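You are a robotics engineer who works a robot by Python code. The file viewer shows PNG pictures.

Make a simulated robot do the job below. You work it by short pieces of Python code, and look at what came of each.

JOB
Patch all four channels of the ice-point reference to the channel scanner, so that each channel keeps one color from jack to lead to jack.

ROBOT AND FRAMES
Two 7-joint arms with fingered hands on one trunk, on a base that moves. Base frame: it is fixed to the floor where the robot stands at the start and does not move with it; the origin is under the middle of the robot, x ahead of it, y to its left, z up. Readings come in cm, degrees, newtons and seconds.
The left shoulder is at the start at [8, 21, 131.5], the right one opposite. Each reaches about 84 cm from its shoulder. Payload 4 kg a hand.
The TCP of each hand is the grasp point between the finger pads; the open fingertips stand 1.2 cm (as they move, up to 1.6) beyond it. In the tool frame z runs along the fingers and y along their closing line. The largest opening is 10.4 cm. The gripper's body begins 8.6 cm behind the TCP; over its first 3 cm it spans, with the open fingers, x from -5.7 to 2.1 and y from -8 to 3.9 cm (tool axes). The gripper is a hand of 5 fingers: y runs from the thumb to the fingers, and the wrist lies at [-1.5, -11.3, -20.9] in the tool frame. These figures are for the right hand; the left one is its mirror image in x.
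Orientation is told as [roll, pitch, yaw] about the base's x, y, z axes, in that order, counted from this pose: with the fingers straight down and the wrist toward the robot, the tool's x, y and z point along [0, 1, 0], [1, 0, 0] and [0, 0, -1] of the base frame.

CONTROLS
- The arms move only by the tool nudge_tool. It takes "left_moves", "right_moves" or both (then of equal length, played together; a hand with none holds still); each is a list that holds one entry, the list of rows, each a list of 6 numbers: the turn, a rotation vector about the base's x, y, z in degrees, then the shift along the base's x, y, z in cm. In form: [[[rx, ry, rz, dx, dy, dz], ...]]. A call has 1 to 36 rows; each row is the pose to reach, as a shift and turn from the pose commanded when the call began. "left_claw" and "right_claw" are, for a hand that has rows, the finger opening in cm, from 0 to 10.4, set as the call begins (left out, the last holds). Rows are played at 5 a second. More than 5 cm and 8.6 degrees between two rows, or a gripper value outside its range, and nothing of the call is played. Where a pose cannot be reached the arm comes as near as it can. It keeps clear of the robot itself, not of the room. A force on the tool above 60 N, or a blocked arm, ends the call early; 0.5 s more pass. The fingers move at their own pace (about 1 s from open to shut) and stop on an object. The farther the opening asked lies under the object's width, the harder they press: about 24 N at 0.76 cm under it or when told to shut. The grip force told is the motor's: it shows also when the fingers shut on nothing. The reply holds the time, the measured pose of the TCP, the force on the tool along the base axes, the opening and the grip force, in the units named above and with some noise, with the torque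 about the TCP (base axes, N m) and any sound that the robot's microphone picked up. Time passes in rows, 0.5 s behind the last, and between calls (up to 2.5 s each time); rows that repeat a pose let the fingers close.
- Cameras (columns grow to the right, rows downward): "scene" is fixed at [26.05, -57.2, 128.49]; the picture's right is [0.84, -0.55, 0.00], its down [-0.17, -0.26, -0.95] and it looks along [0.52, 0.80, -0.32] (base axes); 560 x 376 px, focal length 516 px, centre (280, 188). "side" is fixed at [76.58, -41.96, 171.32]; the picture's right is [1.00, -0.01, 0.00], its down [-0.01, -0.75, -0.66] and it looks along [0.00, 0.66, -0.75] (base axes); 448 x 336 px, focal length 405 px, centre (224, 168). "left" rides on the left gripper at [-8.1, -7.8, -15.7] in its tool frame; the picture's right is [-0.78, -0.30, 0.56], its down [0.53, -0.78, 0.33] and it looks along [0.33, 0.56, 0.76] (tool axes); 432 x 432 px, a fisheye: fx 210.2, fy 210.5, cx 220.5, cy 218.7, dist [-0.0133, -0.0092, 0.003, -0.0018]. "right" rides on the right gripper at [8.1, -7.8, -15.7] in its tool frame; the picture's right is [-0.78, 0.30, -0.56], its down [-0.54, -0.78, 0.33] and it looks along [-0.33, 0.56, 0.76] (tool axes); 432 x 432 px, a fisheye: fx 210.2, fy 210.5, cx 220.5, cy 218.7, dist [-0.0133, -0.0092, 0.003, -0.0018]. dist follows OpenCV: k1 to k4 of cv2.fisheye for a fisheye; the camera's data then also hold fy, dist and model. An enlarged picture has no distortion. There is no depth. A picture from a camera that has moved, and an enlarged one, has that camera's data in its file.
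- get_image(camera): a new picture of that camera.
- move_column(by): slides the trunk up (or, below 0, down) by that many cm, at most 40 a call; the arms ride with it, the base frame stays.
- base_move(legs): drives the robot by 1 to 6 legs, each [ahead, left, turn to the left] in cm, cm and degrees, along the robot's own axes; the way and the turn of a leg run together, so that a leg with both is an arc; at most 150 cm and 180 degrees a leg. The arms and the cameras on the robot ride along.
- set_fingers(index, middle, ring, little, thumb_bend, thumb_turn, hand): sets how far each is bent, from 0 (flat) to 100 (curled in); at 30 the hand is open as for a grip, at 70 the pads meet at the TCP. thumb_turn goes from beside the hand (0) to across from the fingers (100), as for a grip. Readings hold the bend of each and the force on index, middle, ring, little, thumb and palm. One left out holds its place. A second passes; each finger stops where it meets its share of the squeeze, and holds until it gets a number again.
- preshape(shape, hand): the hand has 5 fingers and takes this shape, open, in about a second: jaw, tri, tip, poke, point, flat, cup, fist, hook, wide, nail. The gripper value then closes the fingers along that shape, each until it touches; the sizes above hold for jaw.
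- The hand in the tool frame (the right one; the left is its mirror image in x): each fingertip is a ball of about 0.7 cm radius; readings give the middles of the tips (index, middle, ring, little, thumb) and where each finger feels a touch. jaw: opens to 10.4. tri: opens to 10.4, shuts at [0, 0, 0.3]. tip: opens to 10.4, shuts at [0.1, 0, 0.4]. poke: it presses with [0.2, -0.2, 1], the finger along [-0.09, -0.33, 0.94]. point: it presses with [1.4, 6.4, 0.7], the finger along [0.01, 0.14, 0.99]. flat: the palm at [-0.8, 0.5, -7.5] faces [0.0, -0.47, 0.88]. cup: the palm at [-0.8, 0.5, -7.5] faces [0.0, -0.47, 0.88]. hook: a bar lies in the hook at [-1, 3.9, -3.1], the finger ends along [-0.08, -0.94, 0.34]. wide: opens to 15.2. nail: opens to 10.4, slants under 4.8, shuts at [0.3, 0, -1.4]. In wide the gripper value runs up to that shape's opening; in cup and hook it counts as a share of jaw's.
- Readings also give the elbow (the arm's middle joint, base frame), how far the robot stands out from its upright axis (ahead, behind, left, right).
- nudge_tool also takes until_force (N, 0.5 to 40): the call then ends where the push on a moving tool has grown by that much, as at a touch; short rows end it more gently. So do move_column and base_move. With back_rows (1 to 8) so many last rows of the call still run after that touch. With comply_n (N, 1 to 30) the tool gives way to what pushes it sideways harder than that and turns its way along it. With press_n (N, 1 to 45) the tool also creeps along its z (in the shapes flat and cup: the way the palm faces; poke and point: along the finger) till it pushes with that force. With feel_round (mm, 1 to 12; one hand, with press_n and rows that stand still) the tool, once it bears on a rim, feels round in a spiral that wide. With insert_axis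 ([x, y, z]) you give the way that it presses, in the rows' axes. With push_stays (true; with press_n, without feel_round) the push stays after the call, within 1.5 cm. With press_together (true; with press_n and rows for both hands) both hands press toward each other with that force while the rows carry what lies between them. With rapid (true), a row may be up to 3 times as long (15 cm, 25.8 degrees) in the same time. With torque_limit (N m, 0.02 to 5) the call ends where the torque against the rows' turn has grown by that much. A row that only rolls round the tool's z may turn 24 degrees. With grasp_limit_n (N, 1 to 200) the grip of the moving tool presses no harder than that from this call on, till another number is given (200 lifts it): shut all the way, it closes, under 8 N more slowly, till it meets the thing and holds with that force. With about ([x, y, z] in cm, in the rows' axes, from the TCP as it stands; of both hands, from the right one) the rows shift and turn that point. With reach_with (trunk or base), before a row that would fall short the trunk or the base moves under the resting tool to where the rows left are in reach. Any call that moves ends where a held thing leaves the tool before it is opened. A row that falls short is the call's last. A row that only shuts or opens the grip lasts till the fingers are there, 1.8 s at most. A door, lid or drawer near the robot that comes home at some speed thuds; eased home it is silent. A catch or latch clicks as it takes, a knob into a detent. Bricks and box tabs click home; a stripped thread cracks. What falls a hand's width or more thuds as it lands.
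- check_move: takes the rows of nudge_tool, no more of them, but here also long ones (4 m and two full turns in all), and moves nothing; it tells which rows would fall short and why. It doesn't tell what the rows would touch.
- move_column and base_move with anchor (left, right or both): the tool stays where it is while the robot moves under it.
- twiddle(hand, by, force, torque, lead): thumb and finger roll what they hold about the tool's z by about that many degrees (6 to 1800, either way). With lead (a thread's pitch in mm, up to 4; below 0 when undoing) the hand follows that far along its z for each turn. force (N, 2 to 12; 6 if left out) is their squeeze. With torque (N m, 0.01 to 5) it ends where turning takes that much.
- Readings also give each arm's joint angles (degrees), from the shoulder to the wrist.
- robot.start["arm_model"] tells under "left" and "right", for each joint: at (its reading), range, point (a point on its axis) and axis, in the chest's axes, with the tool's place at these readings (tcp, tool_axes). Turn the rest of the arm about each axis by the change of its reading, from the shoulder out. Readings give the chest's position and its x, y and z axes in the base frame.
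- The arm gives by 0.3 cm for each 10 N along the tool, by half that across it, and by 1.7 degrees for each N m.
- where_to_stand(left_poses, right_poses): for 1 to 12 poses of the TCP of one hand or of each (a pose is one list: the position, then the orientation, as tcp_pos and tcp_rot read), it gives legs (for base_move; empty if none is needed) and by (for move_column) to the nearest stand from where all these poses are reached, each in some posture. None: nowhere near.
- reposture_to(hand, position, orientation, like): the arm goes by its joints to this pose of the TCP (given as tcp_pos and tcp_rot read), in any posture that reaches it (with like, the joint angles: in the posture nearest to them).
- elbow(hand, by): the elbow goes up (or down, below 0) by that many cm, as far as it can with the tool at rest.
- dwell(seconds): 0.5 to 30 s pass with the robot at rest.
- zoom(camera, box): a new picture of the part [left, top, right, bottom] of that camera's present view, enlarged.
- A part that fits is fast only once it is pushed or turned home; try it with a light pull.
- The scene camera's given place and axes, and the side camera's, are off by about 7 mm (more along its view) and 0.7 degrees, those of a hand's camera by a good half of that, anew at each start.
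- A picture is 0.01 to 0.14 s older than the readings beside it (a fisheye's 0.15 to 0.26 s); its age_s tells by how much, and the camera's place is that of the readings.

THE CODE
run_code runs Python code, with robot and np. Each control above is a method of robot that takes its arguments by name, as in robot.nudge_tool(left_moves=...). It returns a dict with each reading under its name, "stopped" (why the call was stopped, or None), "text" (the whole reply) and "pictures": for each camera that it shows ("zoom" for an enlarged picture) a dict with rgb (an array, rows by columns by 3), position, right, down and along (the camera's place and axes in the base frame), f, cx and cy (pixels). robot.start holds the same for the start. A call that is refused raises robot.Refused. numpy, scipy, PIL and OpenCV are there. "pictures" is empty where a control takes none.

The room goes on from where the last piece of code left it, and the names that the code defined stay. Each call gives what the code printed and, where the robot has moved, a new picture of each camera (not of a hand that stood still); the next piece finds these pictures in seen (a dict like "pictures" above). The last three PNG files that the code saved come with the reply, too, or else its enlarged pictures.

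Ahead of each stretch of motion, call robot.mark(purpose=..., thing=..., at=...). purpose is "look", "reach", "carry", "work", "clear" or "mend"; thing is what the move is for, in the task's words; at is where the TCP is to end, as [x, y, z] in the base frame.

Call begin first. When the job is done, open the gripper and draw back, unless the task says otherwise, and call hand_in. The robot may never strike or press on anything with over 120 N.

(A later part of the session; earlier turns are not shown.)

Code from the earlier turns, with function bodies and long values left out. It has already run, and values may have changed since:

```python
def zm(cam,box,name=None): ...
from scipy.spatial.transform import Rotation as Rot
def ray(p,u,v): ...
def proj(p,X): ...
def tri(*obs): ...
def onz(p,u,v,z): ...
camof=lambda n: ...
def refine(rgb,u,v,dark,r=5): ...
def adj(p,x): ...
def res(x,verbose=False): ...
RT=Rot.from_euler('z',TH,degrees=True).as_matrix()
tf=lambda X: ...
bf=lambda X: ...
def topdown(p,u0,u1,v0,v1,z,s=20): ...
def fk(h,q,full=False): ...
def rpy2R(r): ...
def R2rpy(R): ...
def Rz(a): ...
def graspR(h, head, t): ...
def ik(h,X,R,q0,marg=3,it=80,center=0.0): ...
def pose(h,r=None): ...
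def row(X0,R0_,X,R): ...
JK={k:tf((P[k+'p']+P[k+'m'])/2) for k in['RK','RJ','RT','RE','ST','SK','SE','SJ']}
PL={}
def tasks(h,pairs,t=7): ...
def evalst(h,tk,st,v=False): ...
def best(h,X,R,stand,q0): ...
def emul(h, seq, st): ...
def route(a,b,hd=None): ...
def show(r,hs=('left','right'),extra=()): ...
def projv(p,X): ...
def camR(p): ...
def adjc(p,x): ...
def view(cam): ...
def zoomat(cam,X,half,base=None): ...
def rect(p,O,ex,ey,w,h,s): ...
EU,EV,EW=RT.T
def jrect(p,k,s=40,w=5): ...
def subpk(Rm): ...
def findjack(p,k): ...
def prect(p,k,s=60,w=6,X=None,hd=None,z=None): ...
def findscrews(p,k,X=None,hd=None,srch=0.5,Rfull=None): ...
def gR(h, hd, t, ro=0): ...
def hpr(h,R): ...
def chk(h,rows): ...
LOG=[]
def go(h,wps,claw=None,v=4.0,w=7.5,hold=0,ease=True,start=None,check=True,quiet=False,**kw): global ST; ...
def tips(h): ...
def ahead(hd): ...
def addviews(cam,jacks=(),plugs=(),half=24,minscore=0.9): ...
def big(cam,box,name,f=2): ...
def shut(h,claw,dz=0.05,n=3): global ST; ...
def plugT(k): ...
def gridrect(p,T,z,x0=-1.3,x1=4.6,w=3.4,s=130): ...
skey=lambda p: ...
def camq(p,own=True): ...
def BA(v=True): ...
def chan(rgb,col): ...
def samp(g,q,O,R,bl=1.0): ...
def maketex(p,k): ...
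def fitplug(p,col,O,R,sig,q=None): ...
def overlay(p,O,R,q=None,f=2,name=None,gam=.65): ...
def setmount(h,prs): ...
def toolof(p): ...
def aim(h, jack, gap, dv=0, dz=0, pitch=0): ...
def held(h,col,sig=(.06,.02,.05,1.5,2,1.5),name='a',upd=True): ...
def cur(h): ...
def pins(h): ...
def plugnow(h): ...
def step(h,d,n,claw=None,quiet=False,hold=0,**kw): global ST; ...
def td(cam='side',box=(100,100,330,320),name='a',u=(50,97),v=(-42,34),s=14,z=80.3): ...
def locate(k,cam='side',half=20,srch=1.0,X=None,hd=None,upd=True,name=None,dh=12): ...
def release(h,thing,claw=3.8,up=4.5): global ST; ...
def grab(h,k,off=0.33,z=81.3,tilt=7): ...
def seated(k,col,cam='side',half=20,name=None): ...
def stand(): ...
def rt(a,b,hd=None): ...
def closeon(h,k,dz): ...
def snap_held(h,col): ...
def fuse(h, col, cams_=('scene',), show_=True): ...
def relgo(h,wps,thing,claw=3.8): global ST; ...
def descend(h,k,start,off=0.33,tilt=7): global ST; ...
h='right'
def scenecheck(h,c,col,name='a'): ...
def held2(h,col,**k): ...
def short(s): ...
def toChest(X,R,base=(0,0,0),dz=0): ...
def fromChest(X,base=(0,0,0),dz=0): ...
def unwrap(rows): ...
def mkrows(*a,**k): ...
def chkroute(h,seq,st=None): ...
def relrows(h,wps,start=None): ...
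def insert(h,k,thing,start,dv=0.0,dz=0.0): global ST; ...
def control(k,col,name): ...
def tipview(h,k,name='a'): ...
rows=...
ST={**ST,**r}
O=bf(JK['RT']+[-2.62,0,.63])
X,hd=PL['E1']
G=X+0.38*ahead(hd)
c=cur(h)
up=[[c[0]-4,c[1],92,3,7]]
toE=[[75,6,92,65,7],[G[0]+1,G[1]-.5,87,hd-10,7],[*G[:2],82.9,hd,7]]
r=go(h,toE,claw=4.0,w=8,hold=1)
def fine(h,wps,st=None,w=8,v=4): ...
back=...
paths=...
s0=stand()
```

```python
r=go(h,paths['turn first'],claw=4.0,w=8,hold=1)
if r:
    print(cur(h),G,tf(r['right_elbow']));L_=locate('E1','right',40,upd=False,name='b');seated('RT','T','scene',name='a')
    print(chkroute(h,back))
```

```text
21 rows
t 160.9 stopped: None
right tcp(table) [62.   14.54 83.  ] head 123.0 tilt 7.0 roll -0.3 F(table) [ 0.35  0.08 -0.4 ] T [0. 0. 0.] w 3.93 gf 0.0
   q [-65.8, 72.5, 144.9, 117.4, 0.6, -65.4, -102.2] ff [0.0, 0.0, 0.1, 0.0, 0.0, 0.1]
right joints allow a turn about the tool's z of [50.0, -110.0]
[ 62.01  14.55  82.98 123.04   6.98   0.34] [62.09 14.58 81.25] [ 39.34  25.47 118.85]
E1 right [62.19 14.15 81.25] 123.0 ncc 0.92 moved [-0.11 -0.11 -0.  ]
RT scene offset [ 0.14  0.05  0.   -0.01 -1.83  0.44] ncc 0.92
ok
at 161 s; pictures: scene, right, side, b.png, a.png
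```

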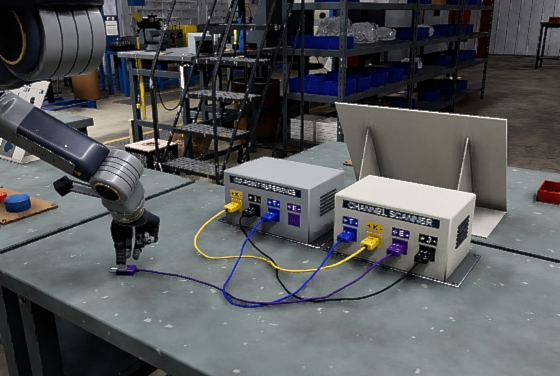

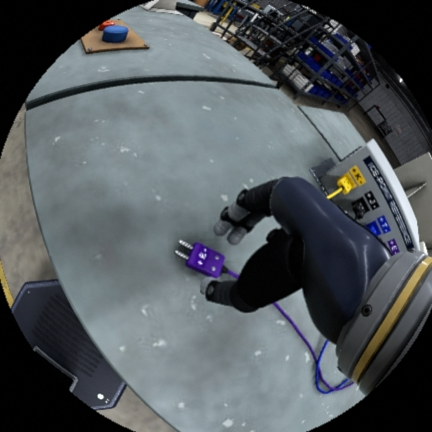

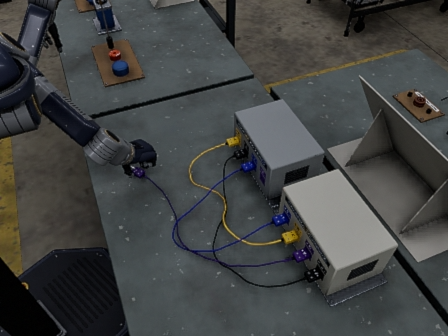

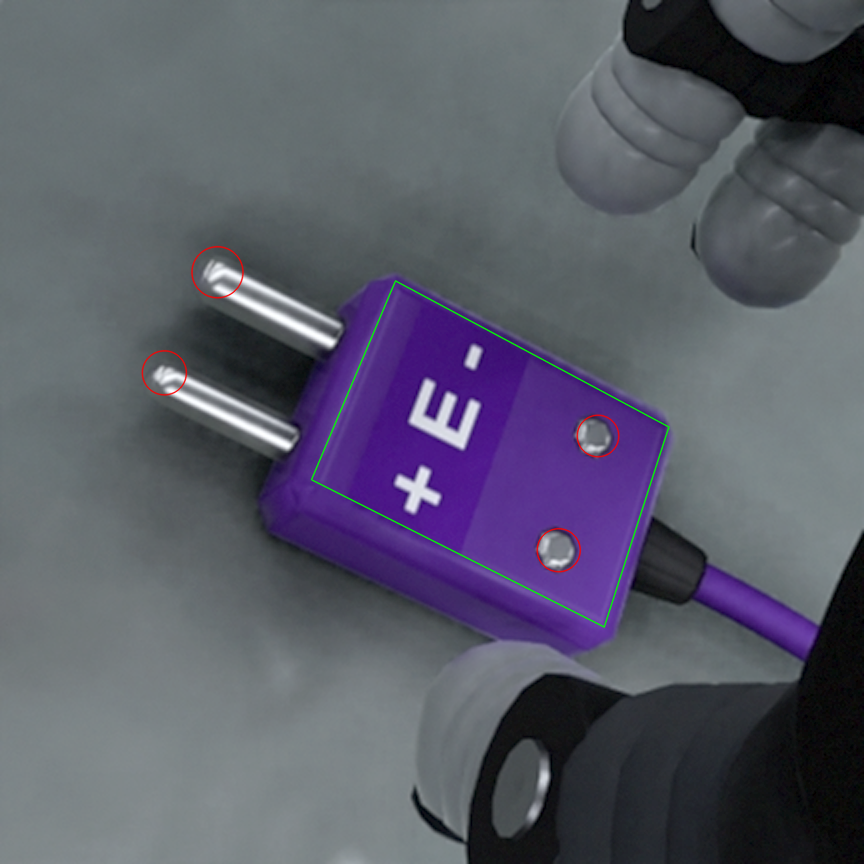

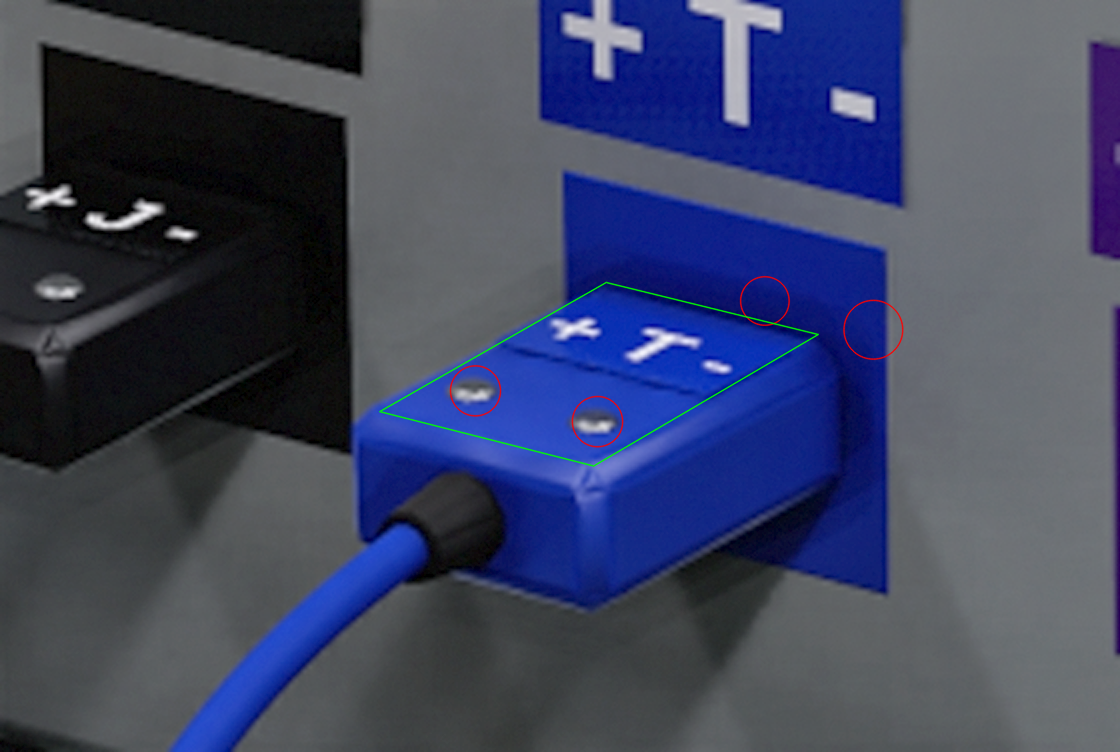

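```python
s=cur(h);s[:3]-=0.7*(L_[0]-PL['E1'][0]);s[2]=(s[2]+82.9)/2
r=descend(h,'E1',s,off=0.40)
closeon(h,'E1',0.03);snap_held(h,'E')
c=cur(h)
for mid in([[c[0]+1,c[1]-1,86,c[3]-6,7],[70,3,89.5,70,7],[79,-4.3,88.7,10,7]],[[c[0]+2,c[1]-2,86,c[3]-3,7],[72,3,89.5,90,7],[79,-4.3,88.7,15,7]]):
    WP=mid+[aim(h,'RE',3.2,dz=.3),aim(h,'RE',0.9)]
    rows=mkrows(h,WP,v=3,w=8);t=chkroute(h,fine(h,WP,v=3)+[[91,-4.6,86.2,-3,7],[86,-4.6,92,0,7]]);print(len(rows),t)
    if t=='ok':break
```

```text
stopped in row 8 (right hand): the force on the tool changed by as much as was asked; the commanded pose now lies on the row's line, as far along as the tool got [ 62.    14.58  81.39 123.51   6.84  -0.27] [0.1, 1.7, 0.0, 0.0, 0.0, 0.0] [None, [-1.19, 2.53, 1.25], None, None, None]
t 164.4 stopped: None
right tcp(table) [62.   14.43 81.22] head 123.8 tilt 7.0 roll 0.1 F(table) [-0.23  0.52  1.2 ] T [-0.01  0.01 -0.01] w 2.06 gf 23.6
   q [-65.8, 69.6, 146.1, 114.4, 3.0, -65.1, -103.2] ff [11.1, 9.7, 0.0, 0.1, 20.8, 0.1]
right joints allow a turn about the tool's z of [50.0, -80.0]
[[0.87, 1.78, 0.42], [-0.87, 1.74, 0.36], [-2.51, -0.62, -6.16], [-3.6, -0.76, -6.76], [0.04, -1.7, 0.25]]
[[0.92, 1.28, 0.43], [-0.89, 1.34, 0.38], None, None, [0.01, -1.21, 0.34]]
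plug [62.27 14.25 81.25] [ 0.    0.03 -0.    0.41 -0.55 -0.47] ncc 0.889 in tool [-0.46  0.04 -0.12]
20 ok
at 164 s; pictures: scene, right, side, a.png
```

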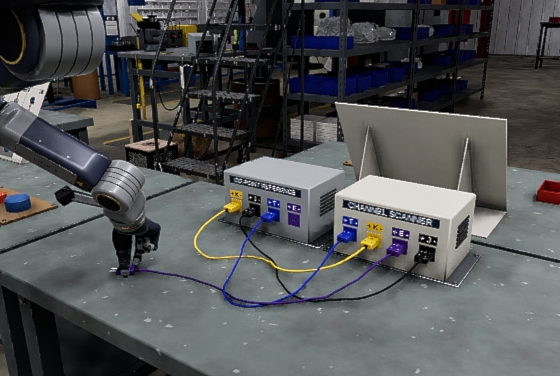

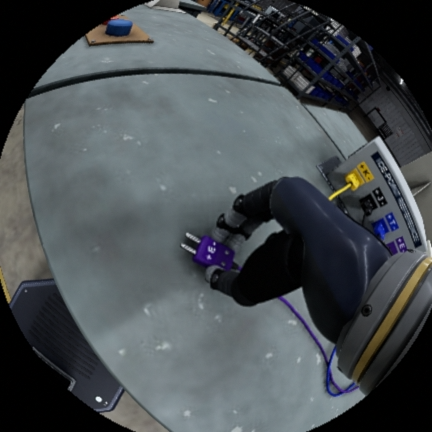

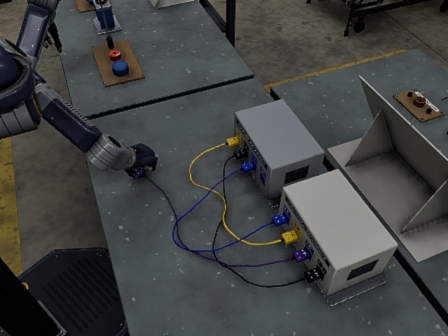

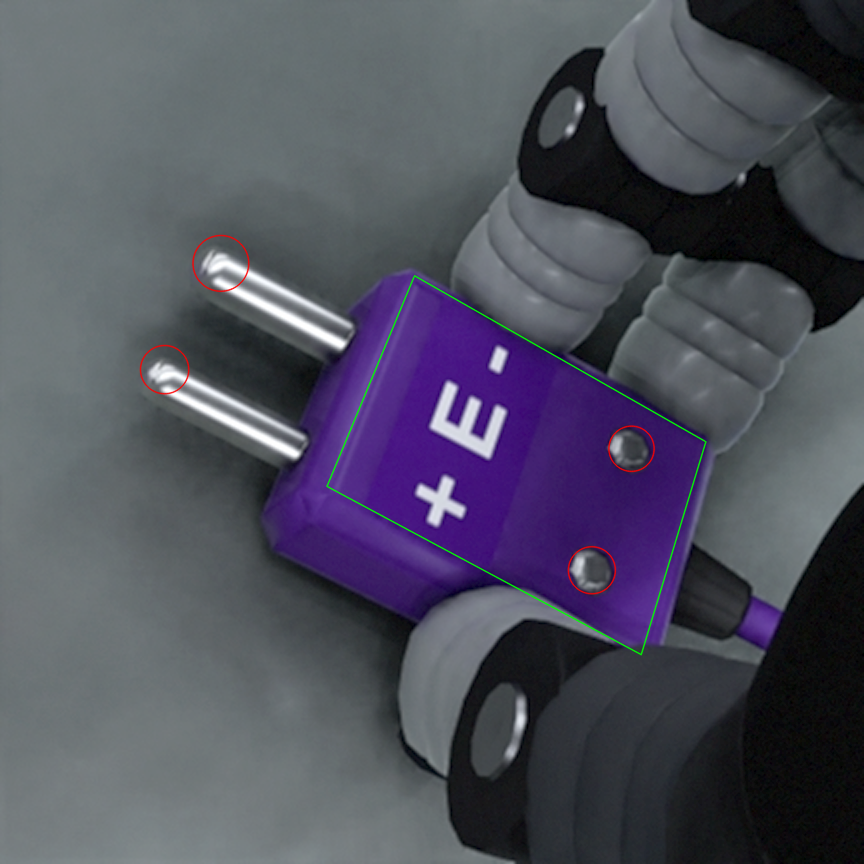

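```python
robot.mark(purpose='carry',thing='purple lead, plug for the ice-point reference',at=list(bf(aim(h,'RE',-1.5)[:3])))
r=go(h,WP,v=3,w=8,hold=1)
held2(h,'E');c=fuse(h,'E',('scene','side'));print(JK['RE'],aim(h,'RE',.9));scenecheck(h,c,'E',name='c')
```

```text
21 rows
t 169.8 stopped: None
right tcp(table) [88.   -4.68 86.04] head 0.8 tilt 6.7 roll 0.9 F(table) [ 0.23 -0.52  0.5 ] T [-0.02  0.01  0.  ] w 2.07 gf 23.5
   q [-14.4, 86.6, 131.7, 66.7, 21.6, 41.6, -72.3] ff [10.9, 11.1, 0.0, 0.1, 21.9, 0.0]
right joints allow a turn about the tool's z of [270.0, -240.0]
plug change [-0.06 -0.02  0.01 -0.01  0.05  1.35] ncc 0.854 tips at [91.55 -4.79 85.47] hpr [ 1.2   0.28 -0.46]
scene score 57 sep 1.23 off [ 0.09 -0.15 -0.03] True
side score 4 sep 1.08 off [0.7  0.08 0.32] False
tool [88.06 -4.89 86.    0.75  6.78 -0.98] cam-only [87.96 -4.81 86.01] pins [91.66 -4.87 85.46]
[92.39 -4.6  85.47] [87.9  -4.55 86.02 -0.51  6.49 -0.52]
at 170 s; pictures: scene, right, side, a.png, b.png, c.png
```

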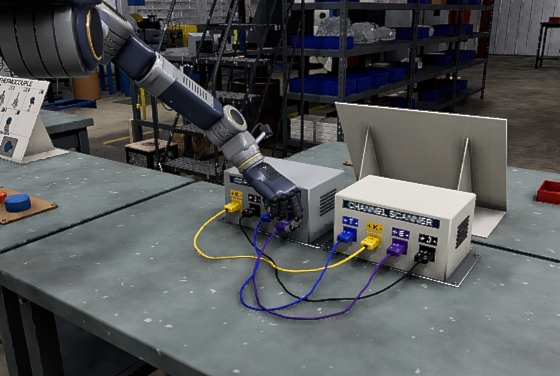

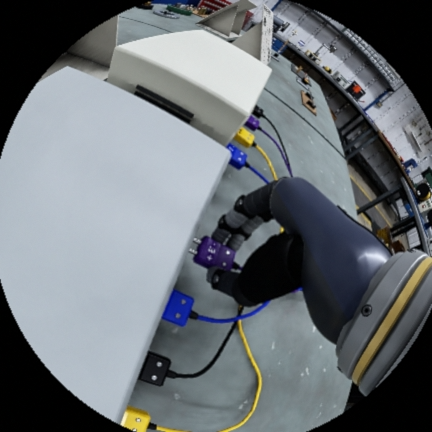

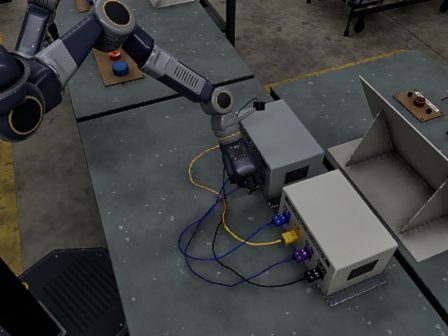

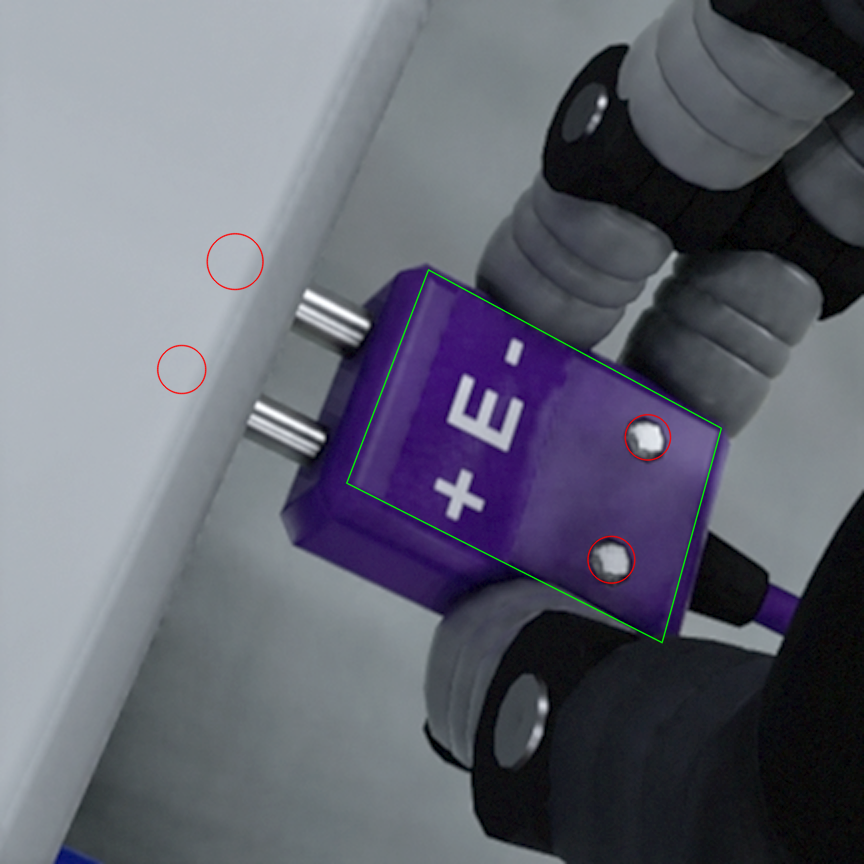

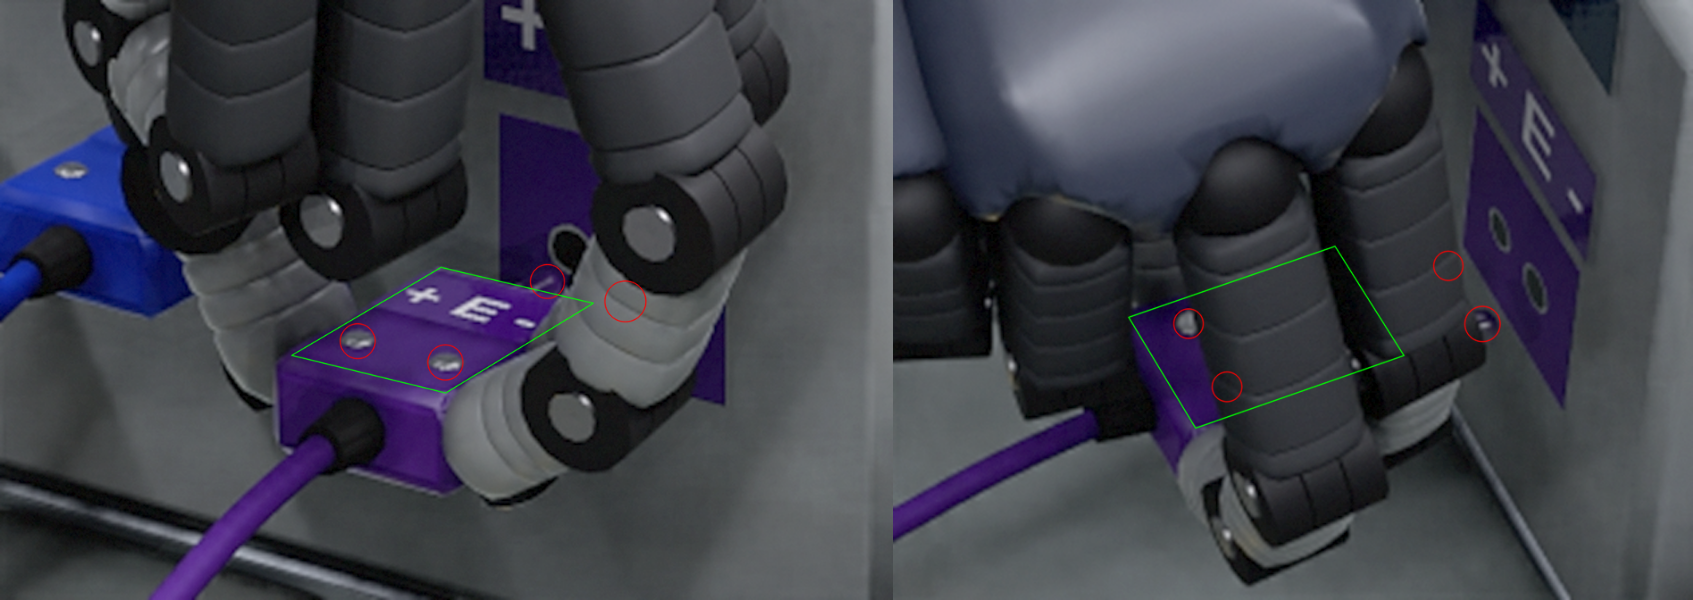

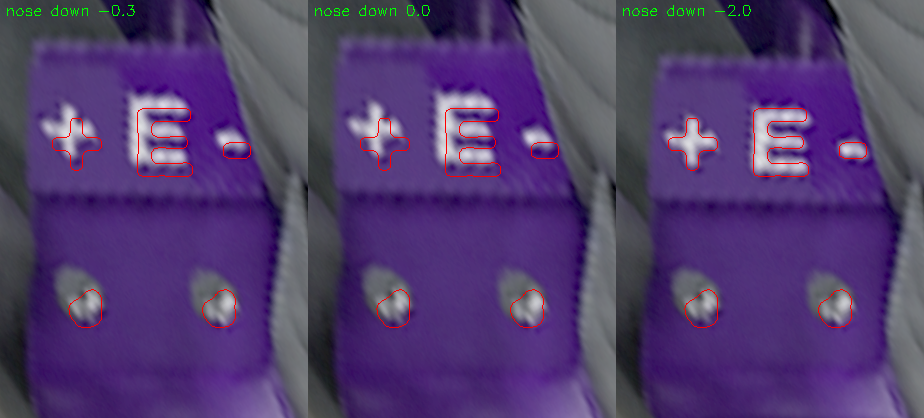

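```python
k='RE';dv,dz=-0.01,0.05
robot.mark(purpose='work',thing='purple lead, plug into the ice-point reference',at=list(bf(aim(h,k,-1.5)[:3])))
r=go(h,[aim(h,k,0.5,dv,dz),aim(h,k,-0.8,dv,dz)],v=0.22,w=1.2,ease=False,until_force=6,start=c)
d=pins(h)-JK[k];print('pins - jack',d)
if d[0]>0.3 and not r['stopped']:
    n=8;rows=[[0,0,-3.0*(i+1)/n]+[float(x) for x in bf([1.8*(i+1)/n,0.14*(i+1)/n,0])] for i in range(n)]
    r=robot.nudge_tool(right_moves=[rows],until_force=19);ST={**ST,**r};LOG.append(r);show(r,(h,))
O=bf(JK[k]+[-2.62,0,.63]);overlay(zoomat('scene',O+EU,20),O,RT,name='b',f=2);
```

```text
8 rows
t 171.7 stopped: None
right tcp(table) [89.27 -4.36 86.04] head -0.3 tilt 6.2 roll 0.6 F(table) [-3.27 -0.65 -0.3 ] T [-0.04  0.03 -0.06] w 2.03 gf 24.2
   q [-12.9, 85.3, 129.6, 61.9, 23.7, 45.9, -73.1] ff [11.0, 10.8, 0.0, 0.0, 21.4, 0.0]
right joints allow a turn about the tool's z of [330.0, -260.0]
pins - jack [0.44 0.29 0.16]
t 173.7 stopped: None
right tcp(table) [90.58 -4.56 86.15] head -3.7 tilt 5.4 roll 0.4 F(table) [-13.3    0.09   0.  ] T [ 0.04  0.01 -0.03] w 2.06 gf 24.0
   q [-9.5, 83.6, 128.6, 54.3, 23.7, 52.6, -70.7] ff [11.0, 11.4, 0.1, 0.0, 21.5, 0.1]
right joints allow a turn about the tool's z of [50.0, -220.0]
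heard snap
at 174 s; pictures: scene, right, side, b.png
```

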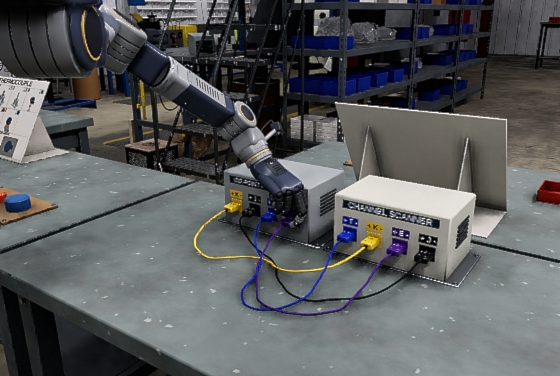

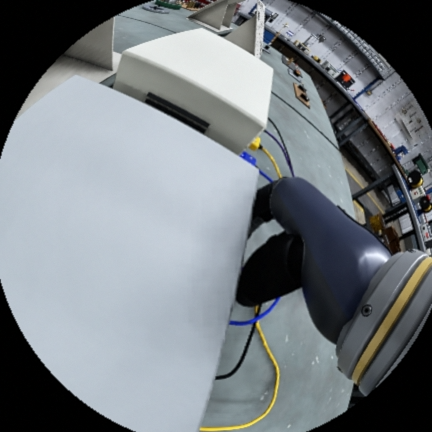

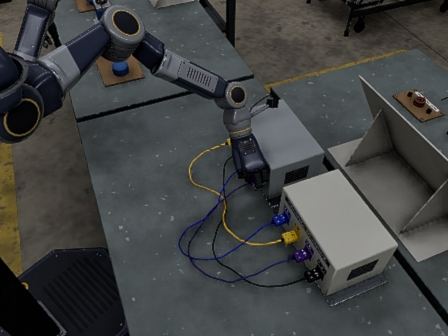

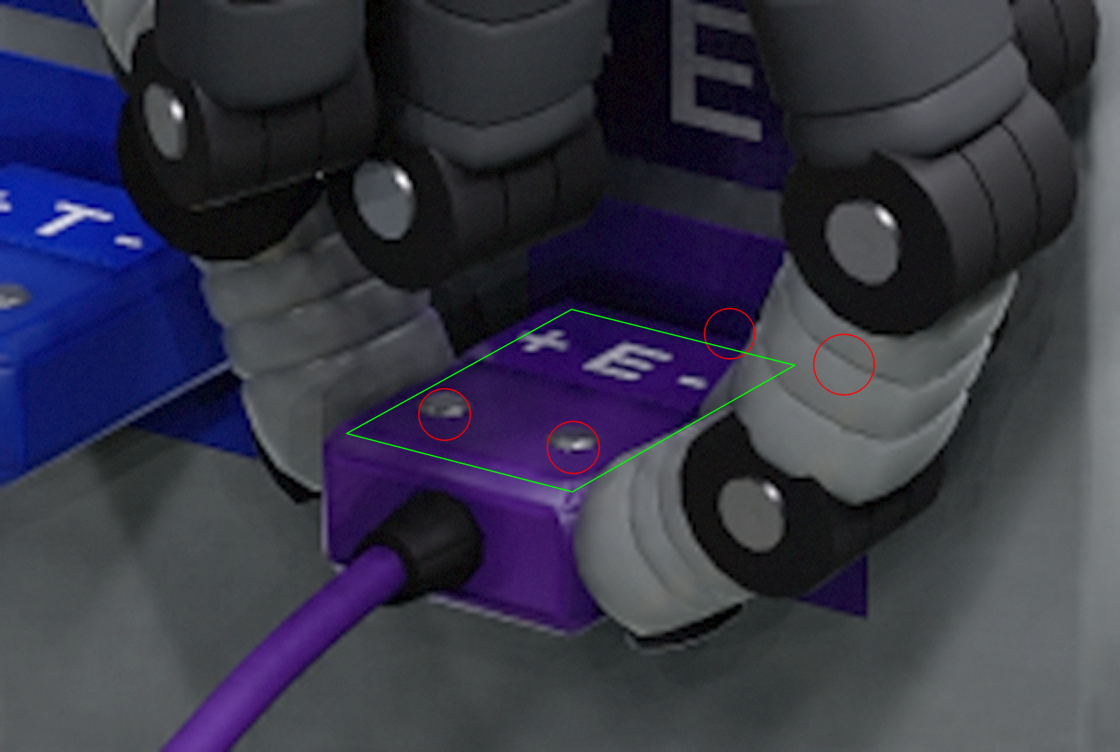

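```python
c=cur(h);up=[[c[0]-4,c[1],92.5,0,7]]
ends=[[75,-8,102,5,7],[76,-10,100,0,7],[78,-8,99,0,7]]
end=next(e for e in ends if chkroute(h,fine(h,up+[e]))=='ok');print(end)
r=relgo(h,up,'purple lead, plug in the ice-point reference',claw=3.6)
robot.mark(purpose='clear',thing='right hand away from the leads',at=list(bf(end[:3])))
r=go(h,[end],claw=9.0)
for k,col in(('RK','Y'),('RJ','J'),('RT','T'),('RE','E'),('ST','T'),('SK','Y'),('SE','E'),('SJ','J')):seated(k,col,'side')
big('scene',[205,165,335,252],'a');big('scene',[325,185,475,285],'b');big('side',[165,120,345,330],'c');
```

```text
[75, -8, 102, 5, 7]
t 175.7 stopped: None
right tcp(table) [87.28 -4.2  92.73] head 0.4 tilt 7.8 roll 0.0 F(table) [-0.63  0.57 -0.3 ] T [0.01 0.02 0.03] w 3.58 gf 0.1
   q [-18.7, 96.4, 128.4, 76.6, 23.8, 42.3, -78.5] ff [0.1, 0.1, 0.0, 0.0, 0.0, 0.1]
right joints allow a turn about the tool's z of [280.0, -230.0]
6 rows
t 177.9 stopped: None
right tcp(table) [ 74.87  -8.2  101.94] head 4.7 tilt 7.0 roll -0.1 F(table) [-0.62  1.43  0.3 ] T [-0.03  0.01  0.04] w 8.92 gf 0.1
   q [-39.5, 103.8, 108.0, 114.0, 54.3, 38.8, -118.8] ff [0.0, 0.1, 0.0, 0.0, 0.0, 0.0]
right joints allow a turn about the tool's z of [260.0, 0.0]
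RK side offset [ 0.05  0.09 -0.    0.09 -0.26  0.54] ncc 0.95
RJ side offset [ 0.05  0.02  0.    0.11 -1.22  0.56] ncc 0.95
RT side offset [ 0.07  0.04 -0.   -0.06 -0.85  0.41] ncc 0.95
RE side offset [ 0.07  0.06 -0.   -0.09 -0.51  0.19] ncc 0.96
ST side offset [ 0.05  0.02  0.   -0.08 -0.77  0.46] ncc 0.96
SK side offset [ 0.01  0.1  -0.    0.12 -0.11 -0.77] ncc 0.97
SE side offset [ 0.04  0.05 -0.    0.   -0.56  0.08] ncc 0.97
SJ side offset [ 0.06  0.01  0.    0.07 -1.    0.43] ncc 0.97
at 178 s; pictures: scene, right, side, a.png, b.png, c.png
```

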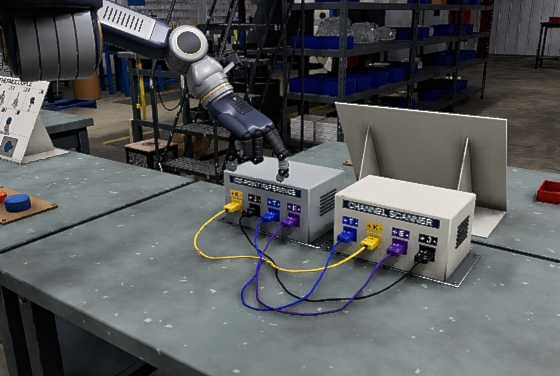

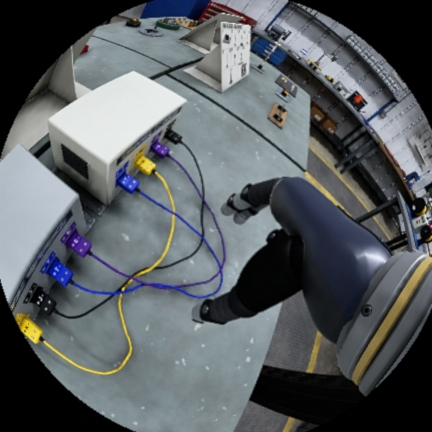

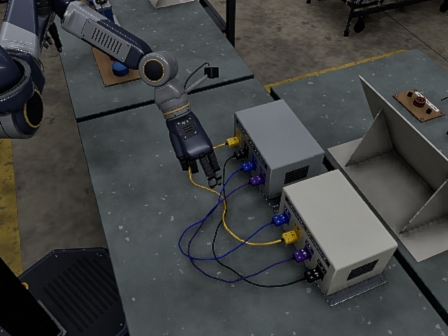

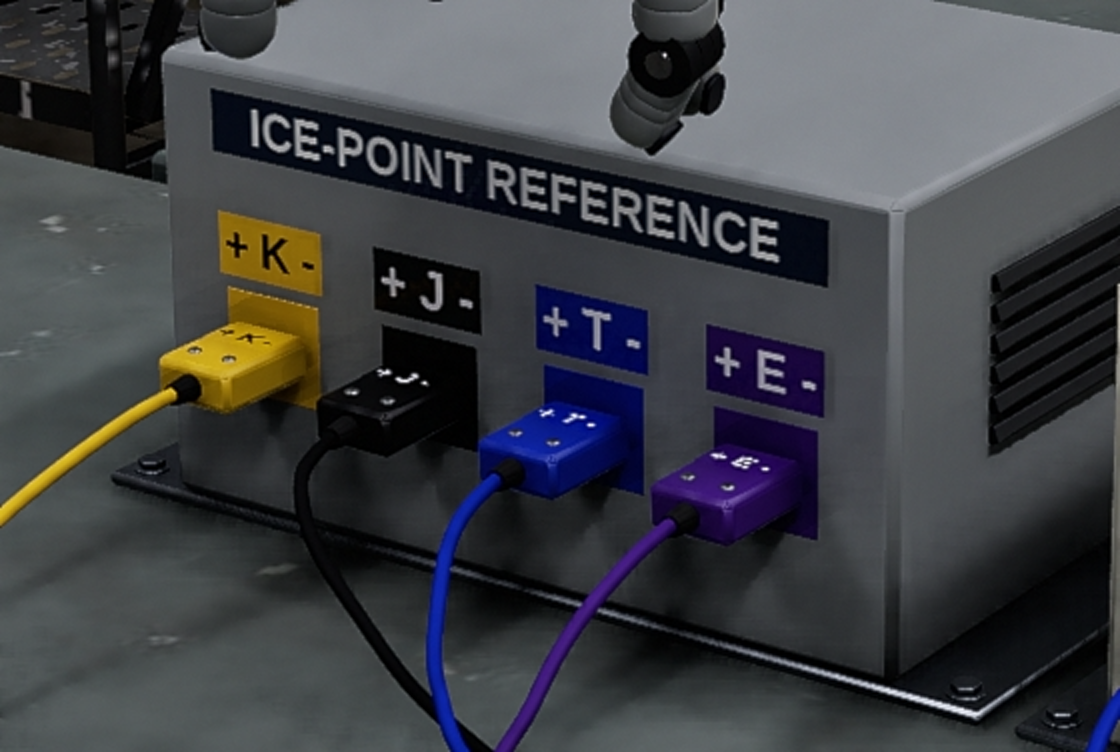

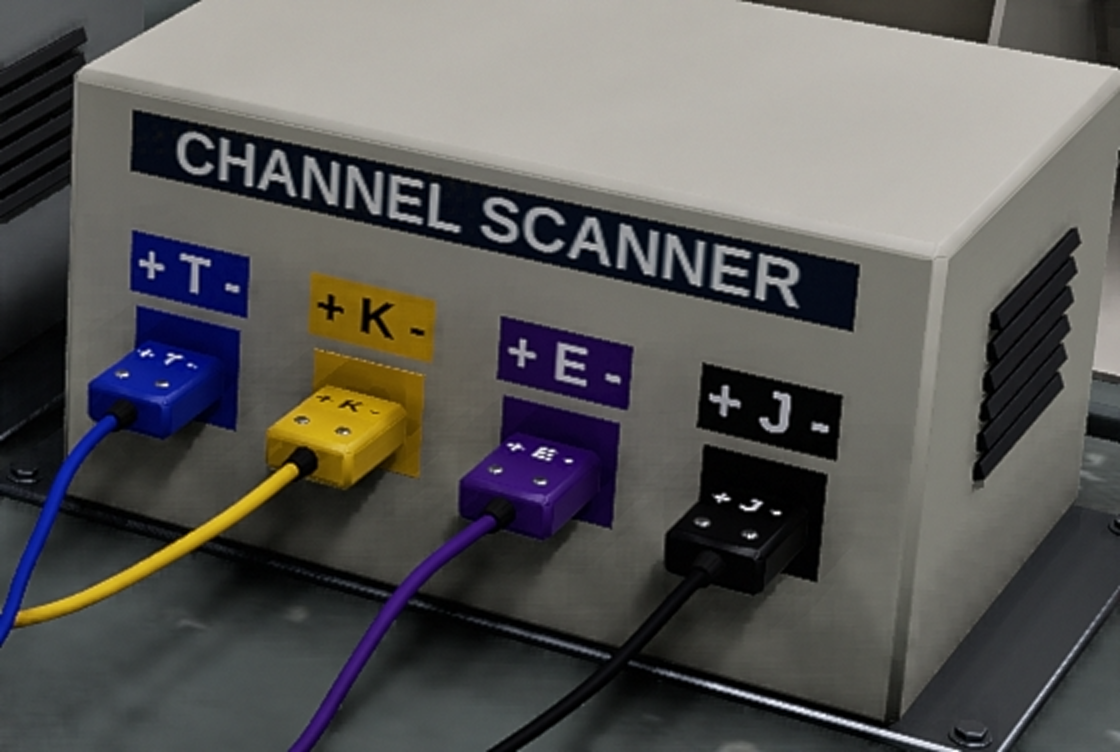

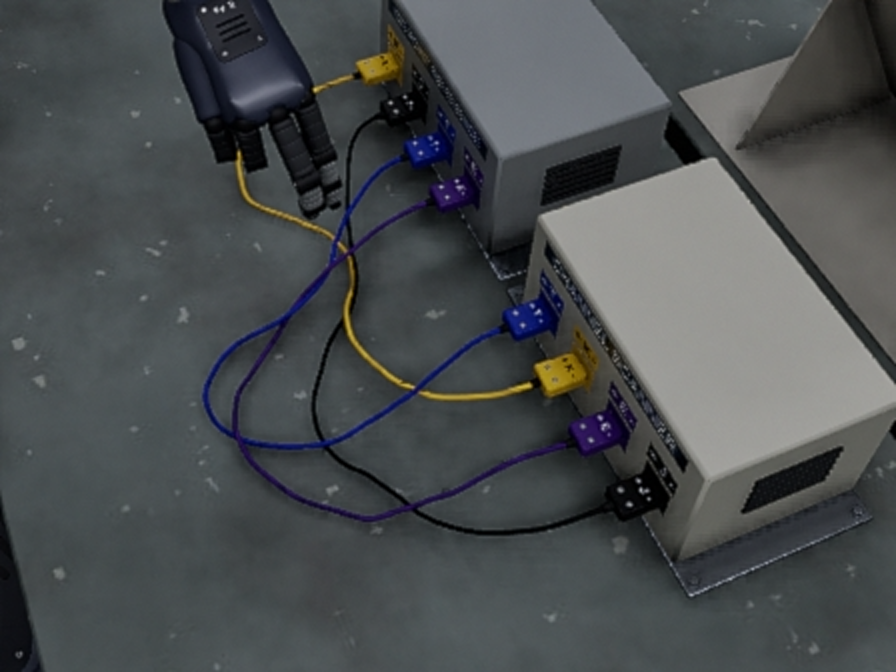

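Request:
hand_in()

```text
Handed in.
```

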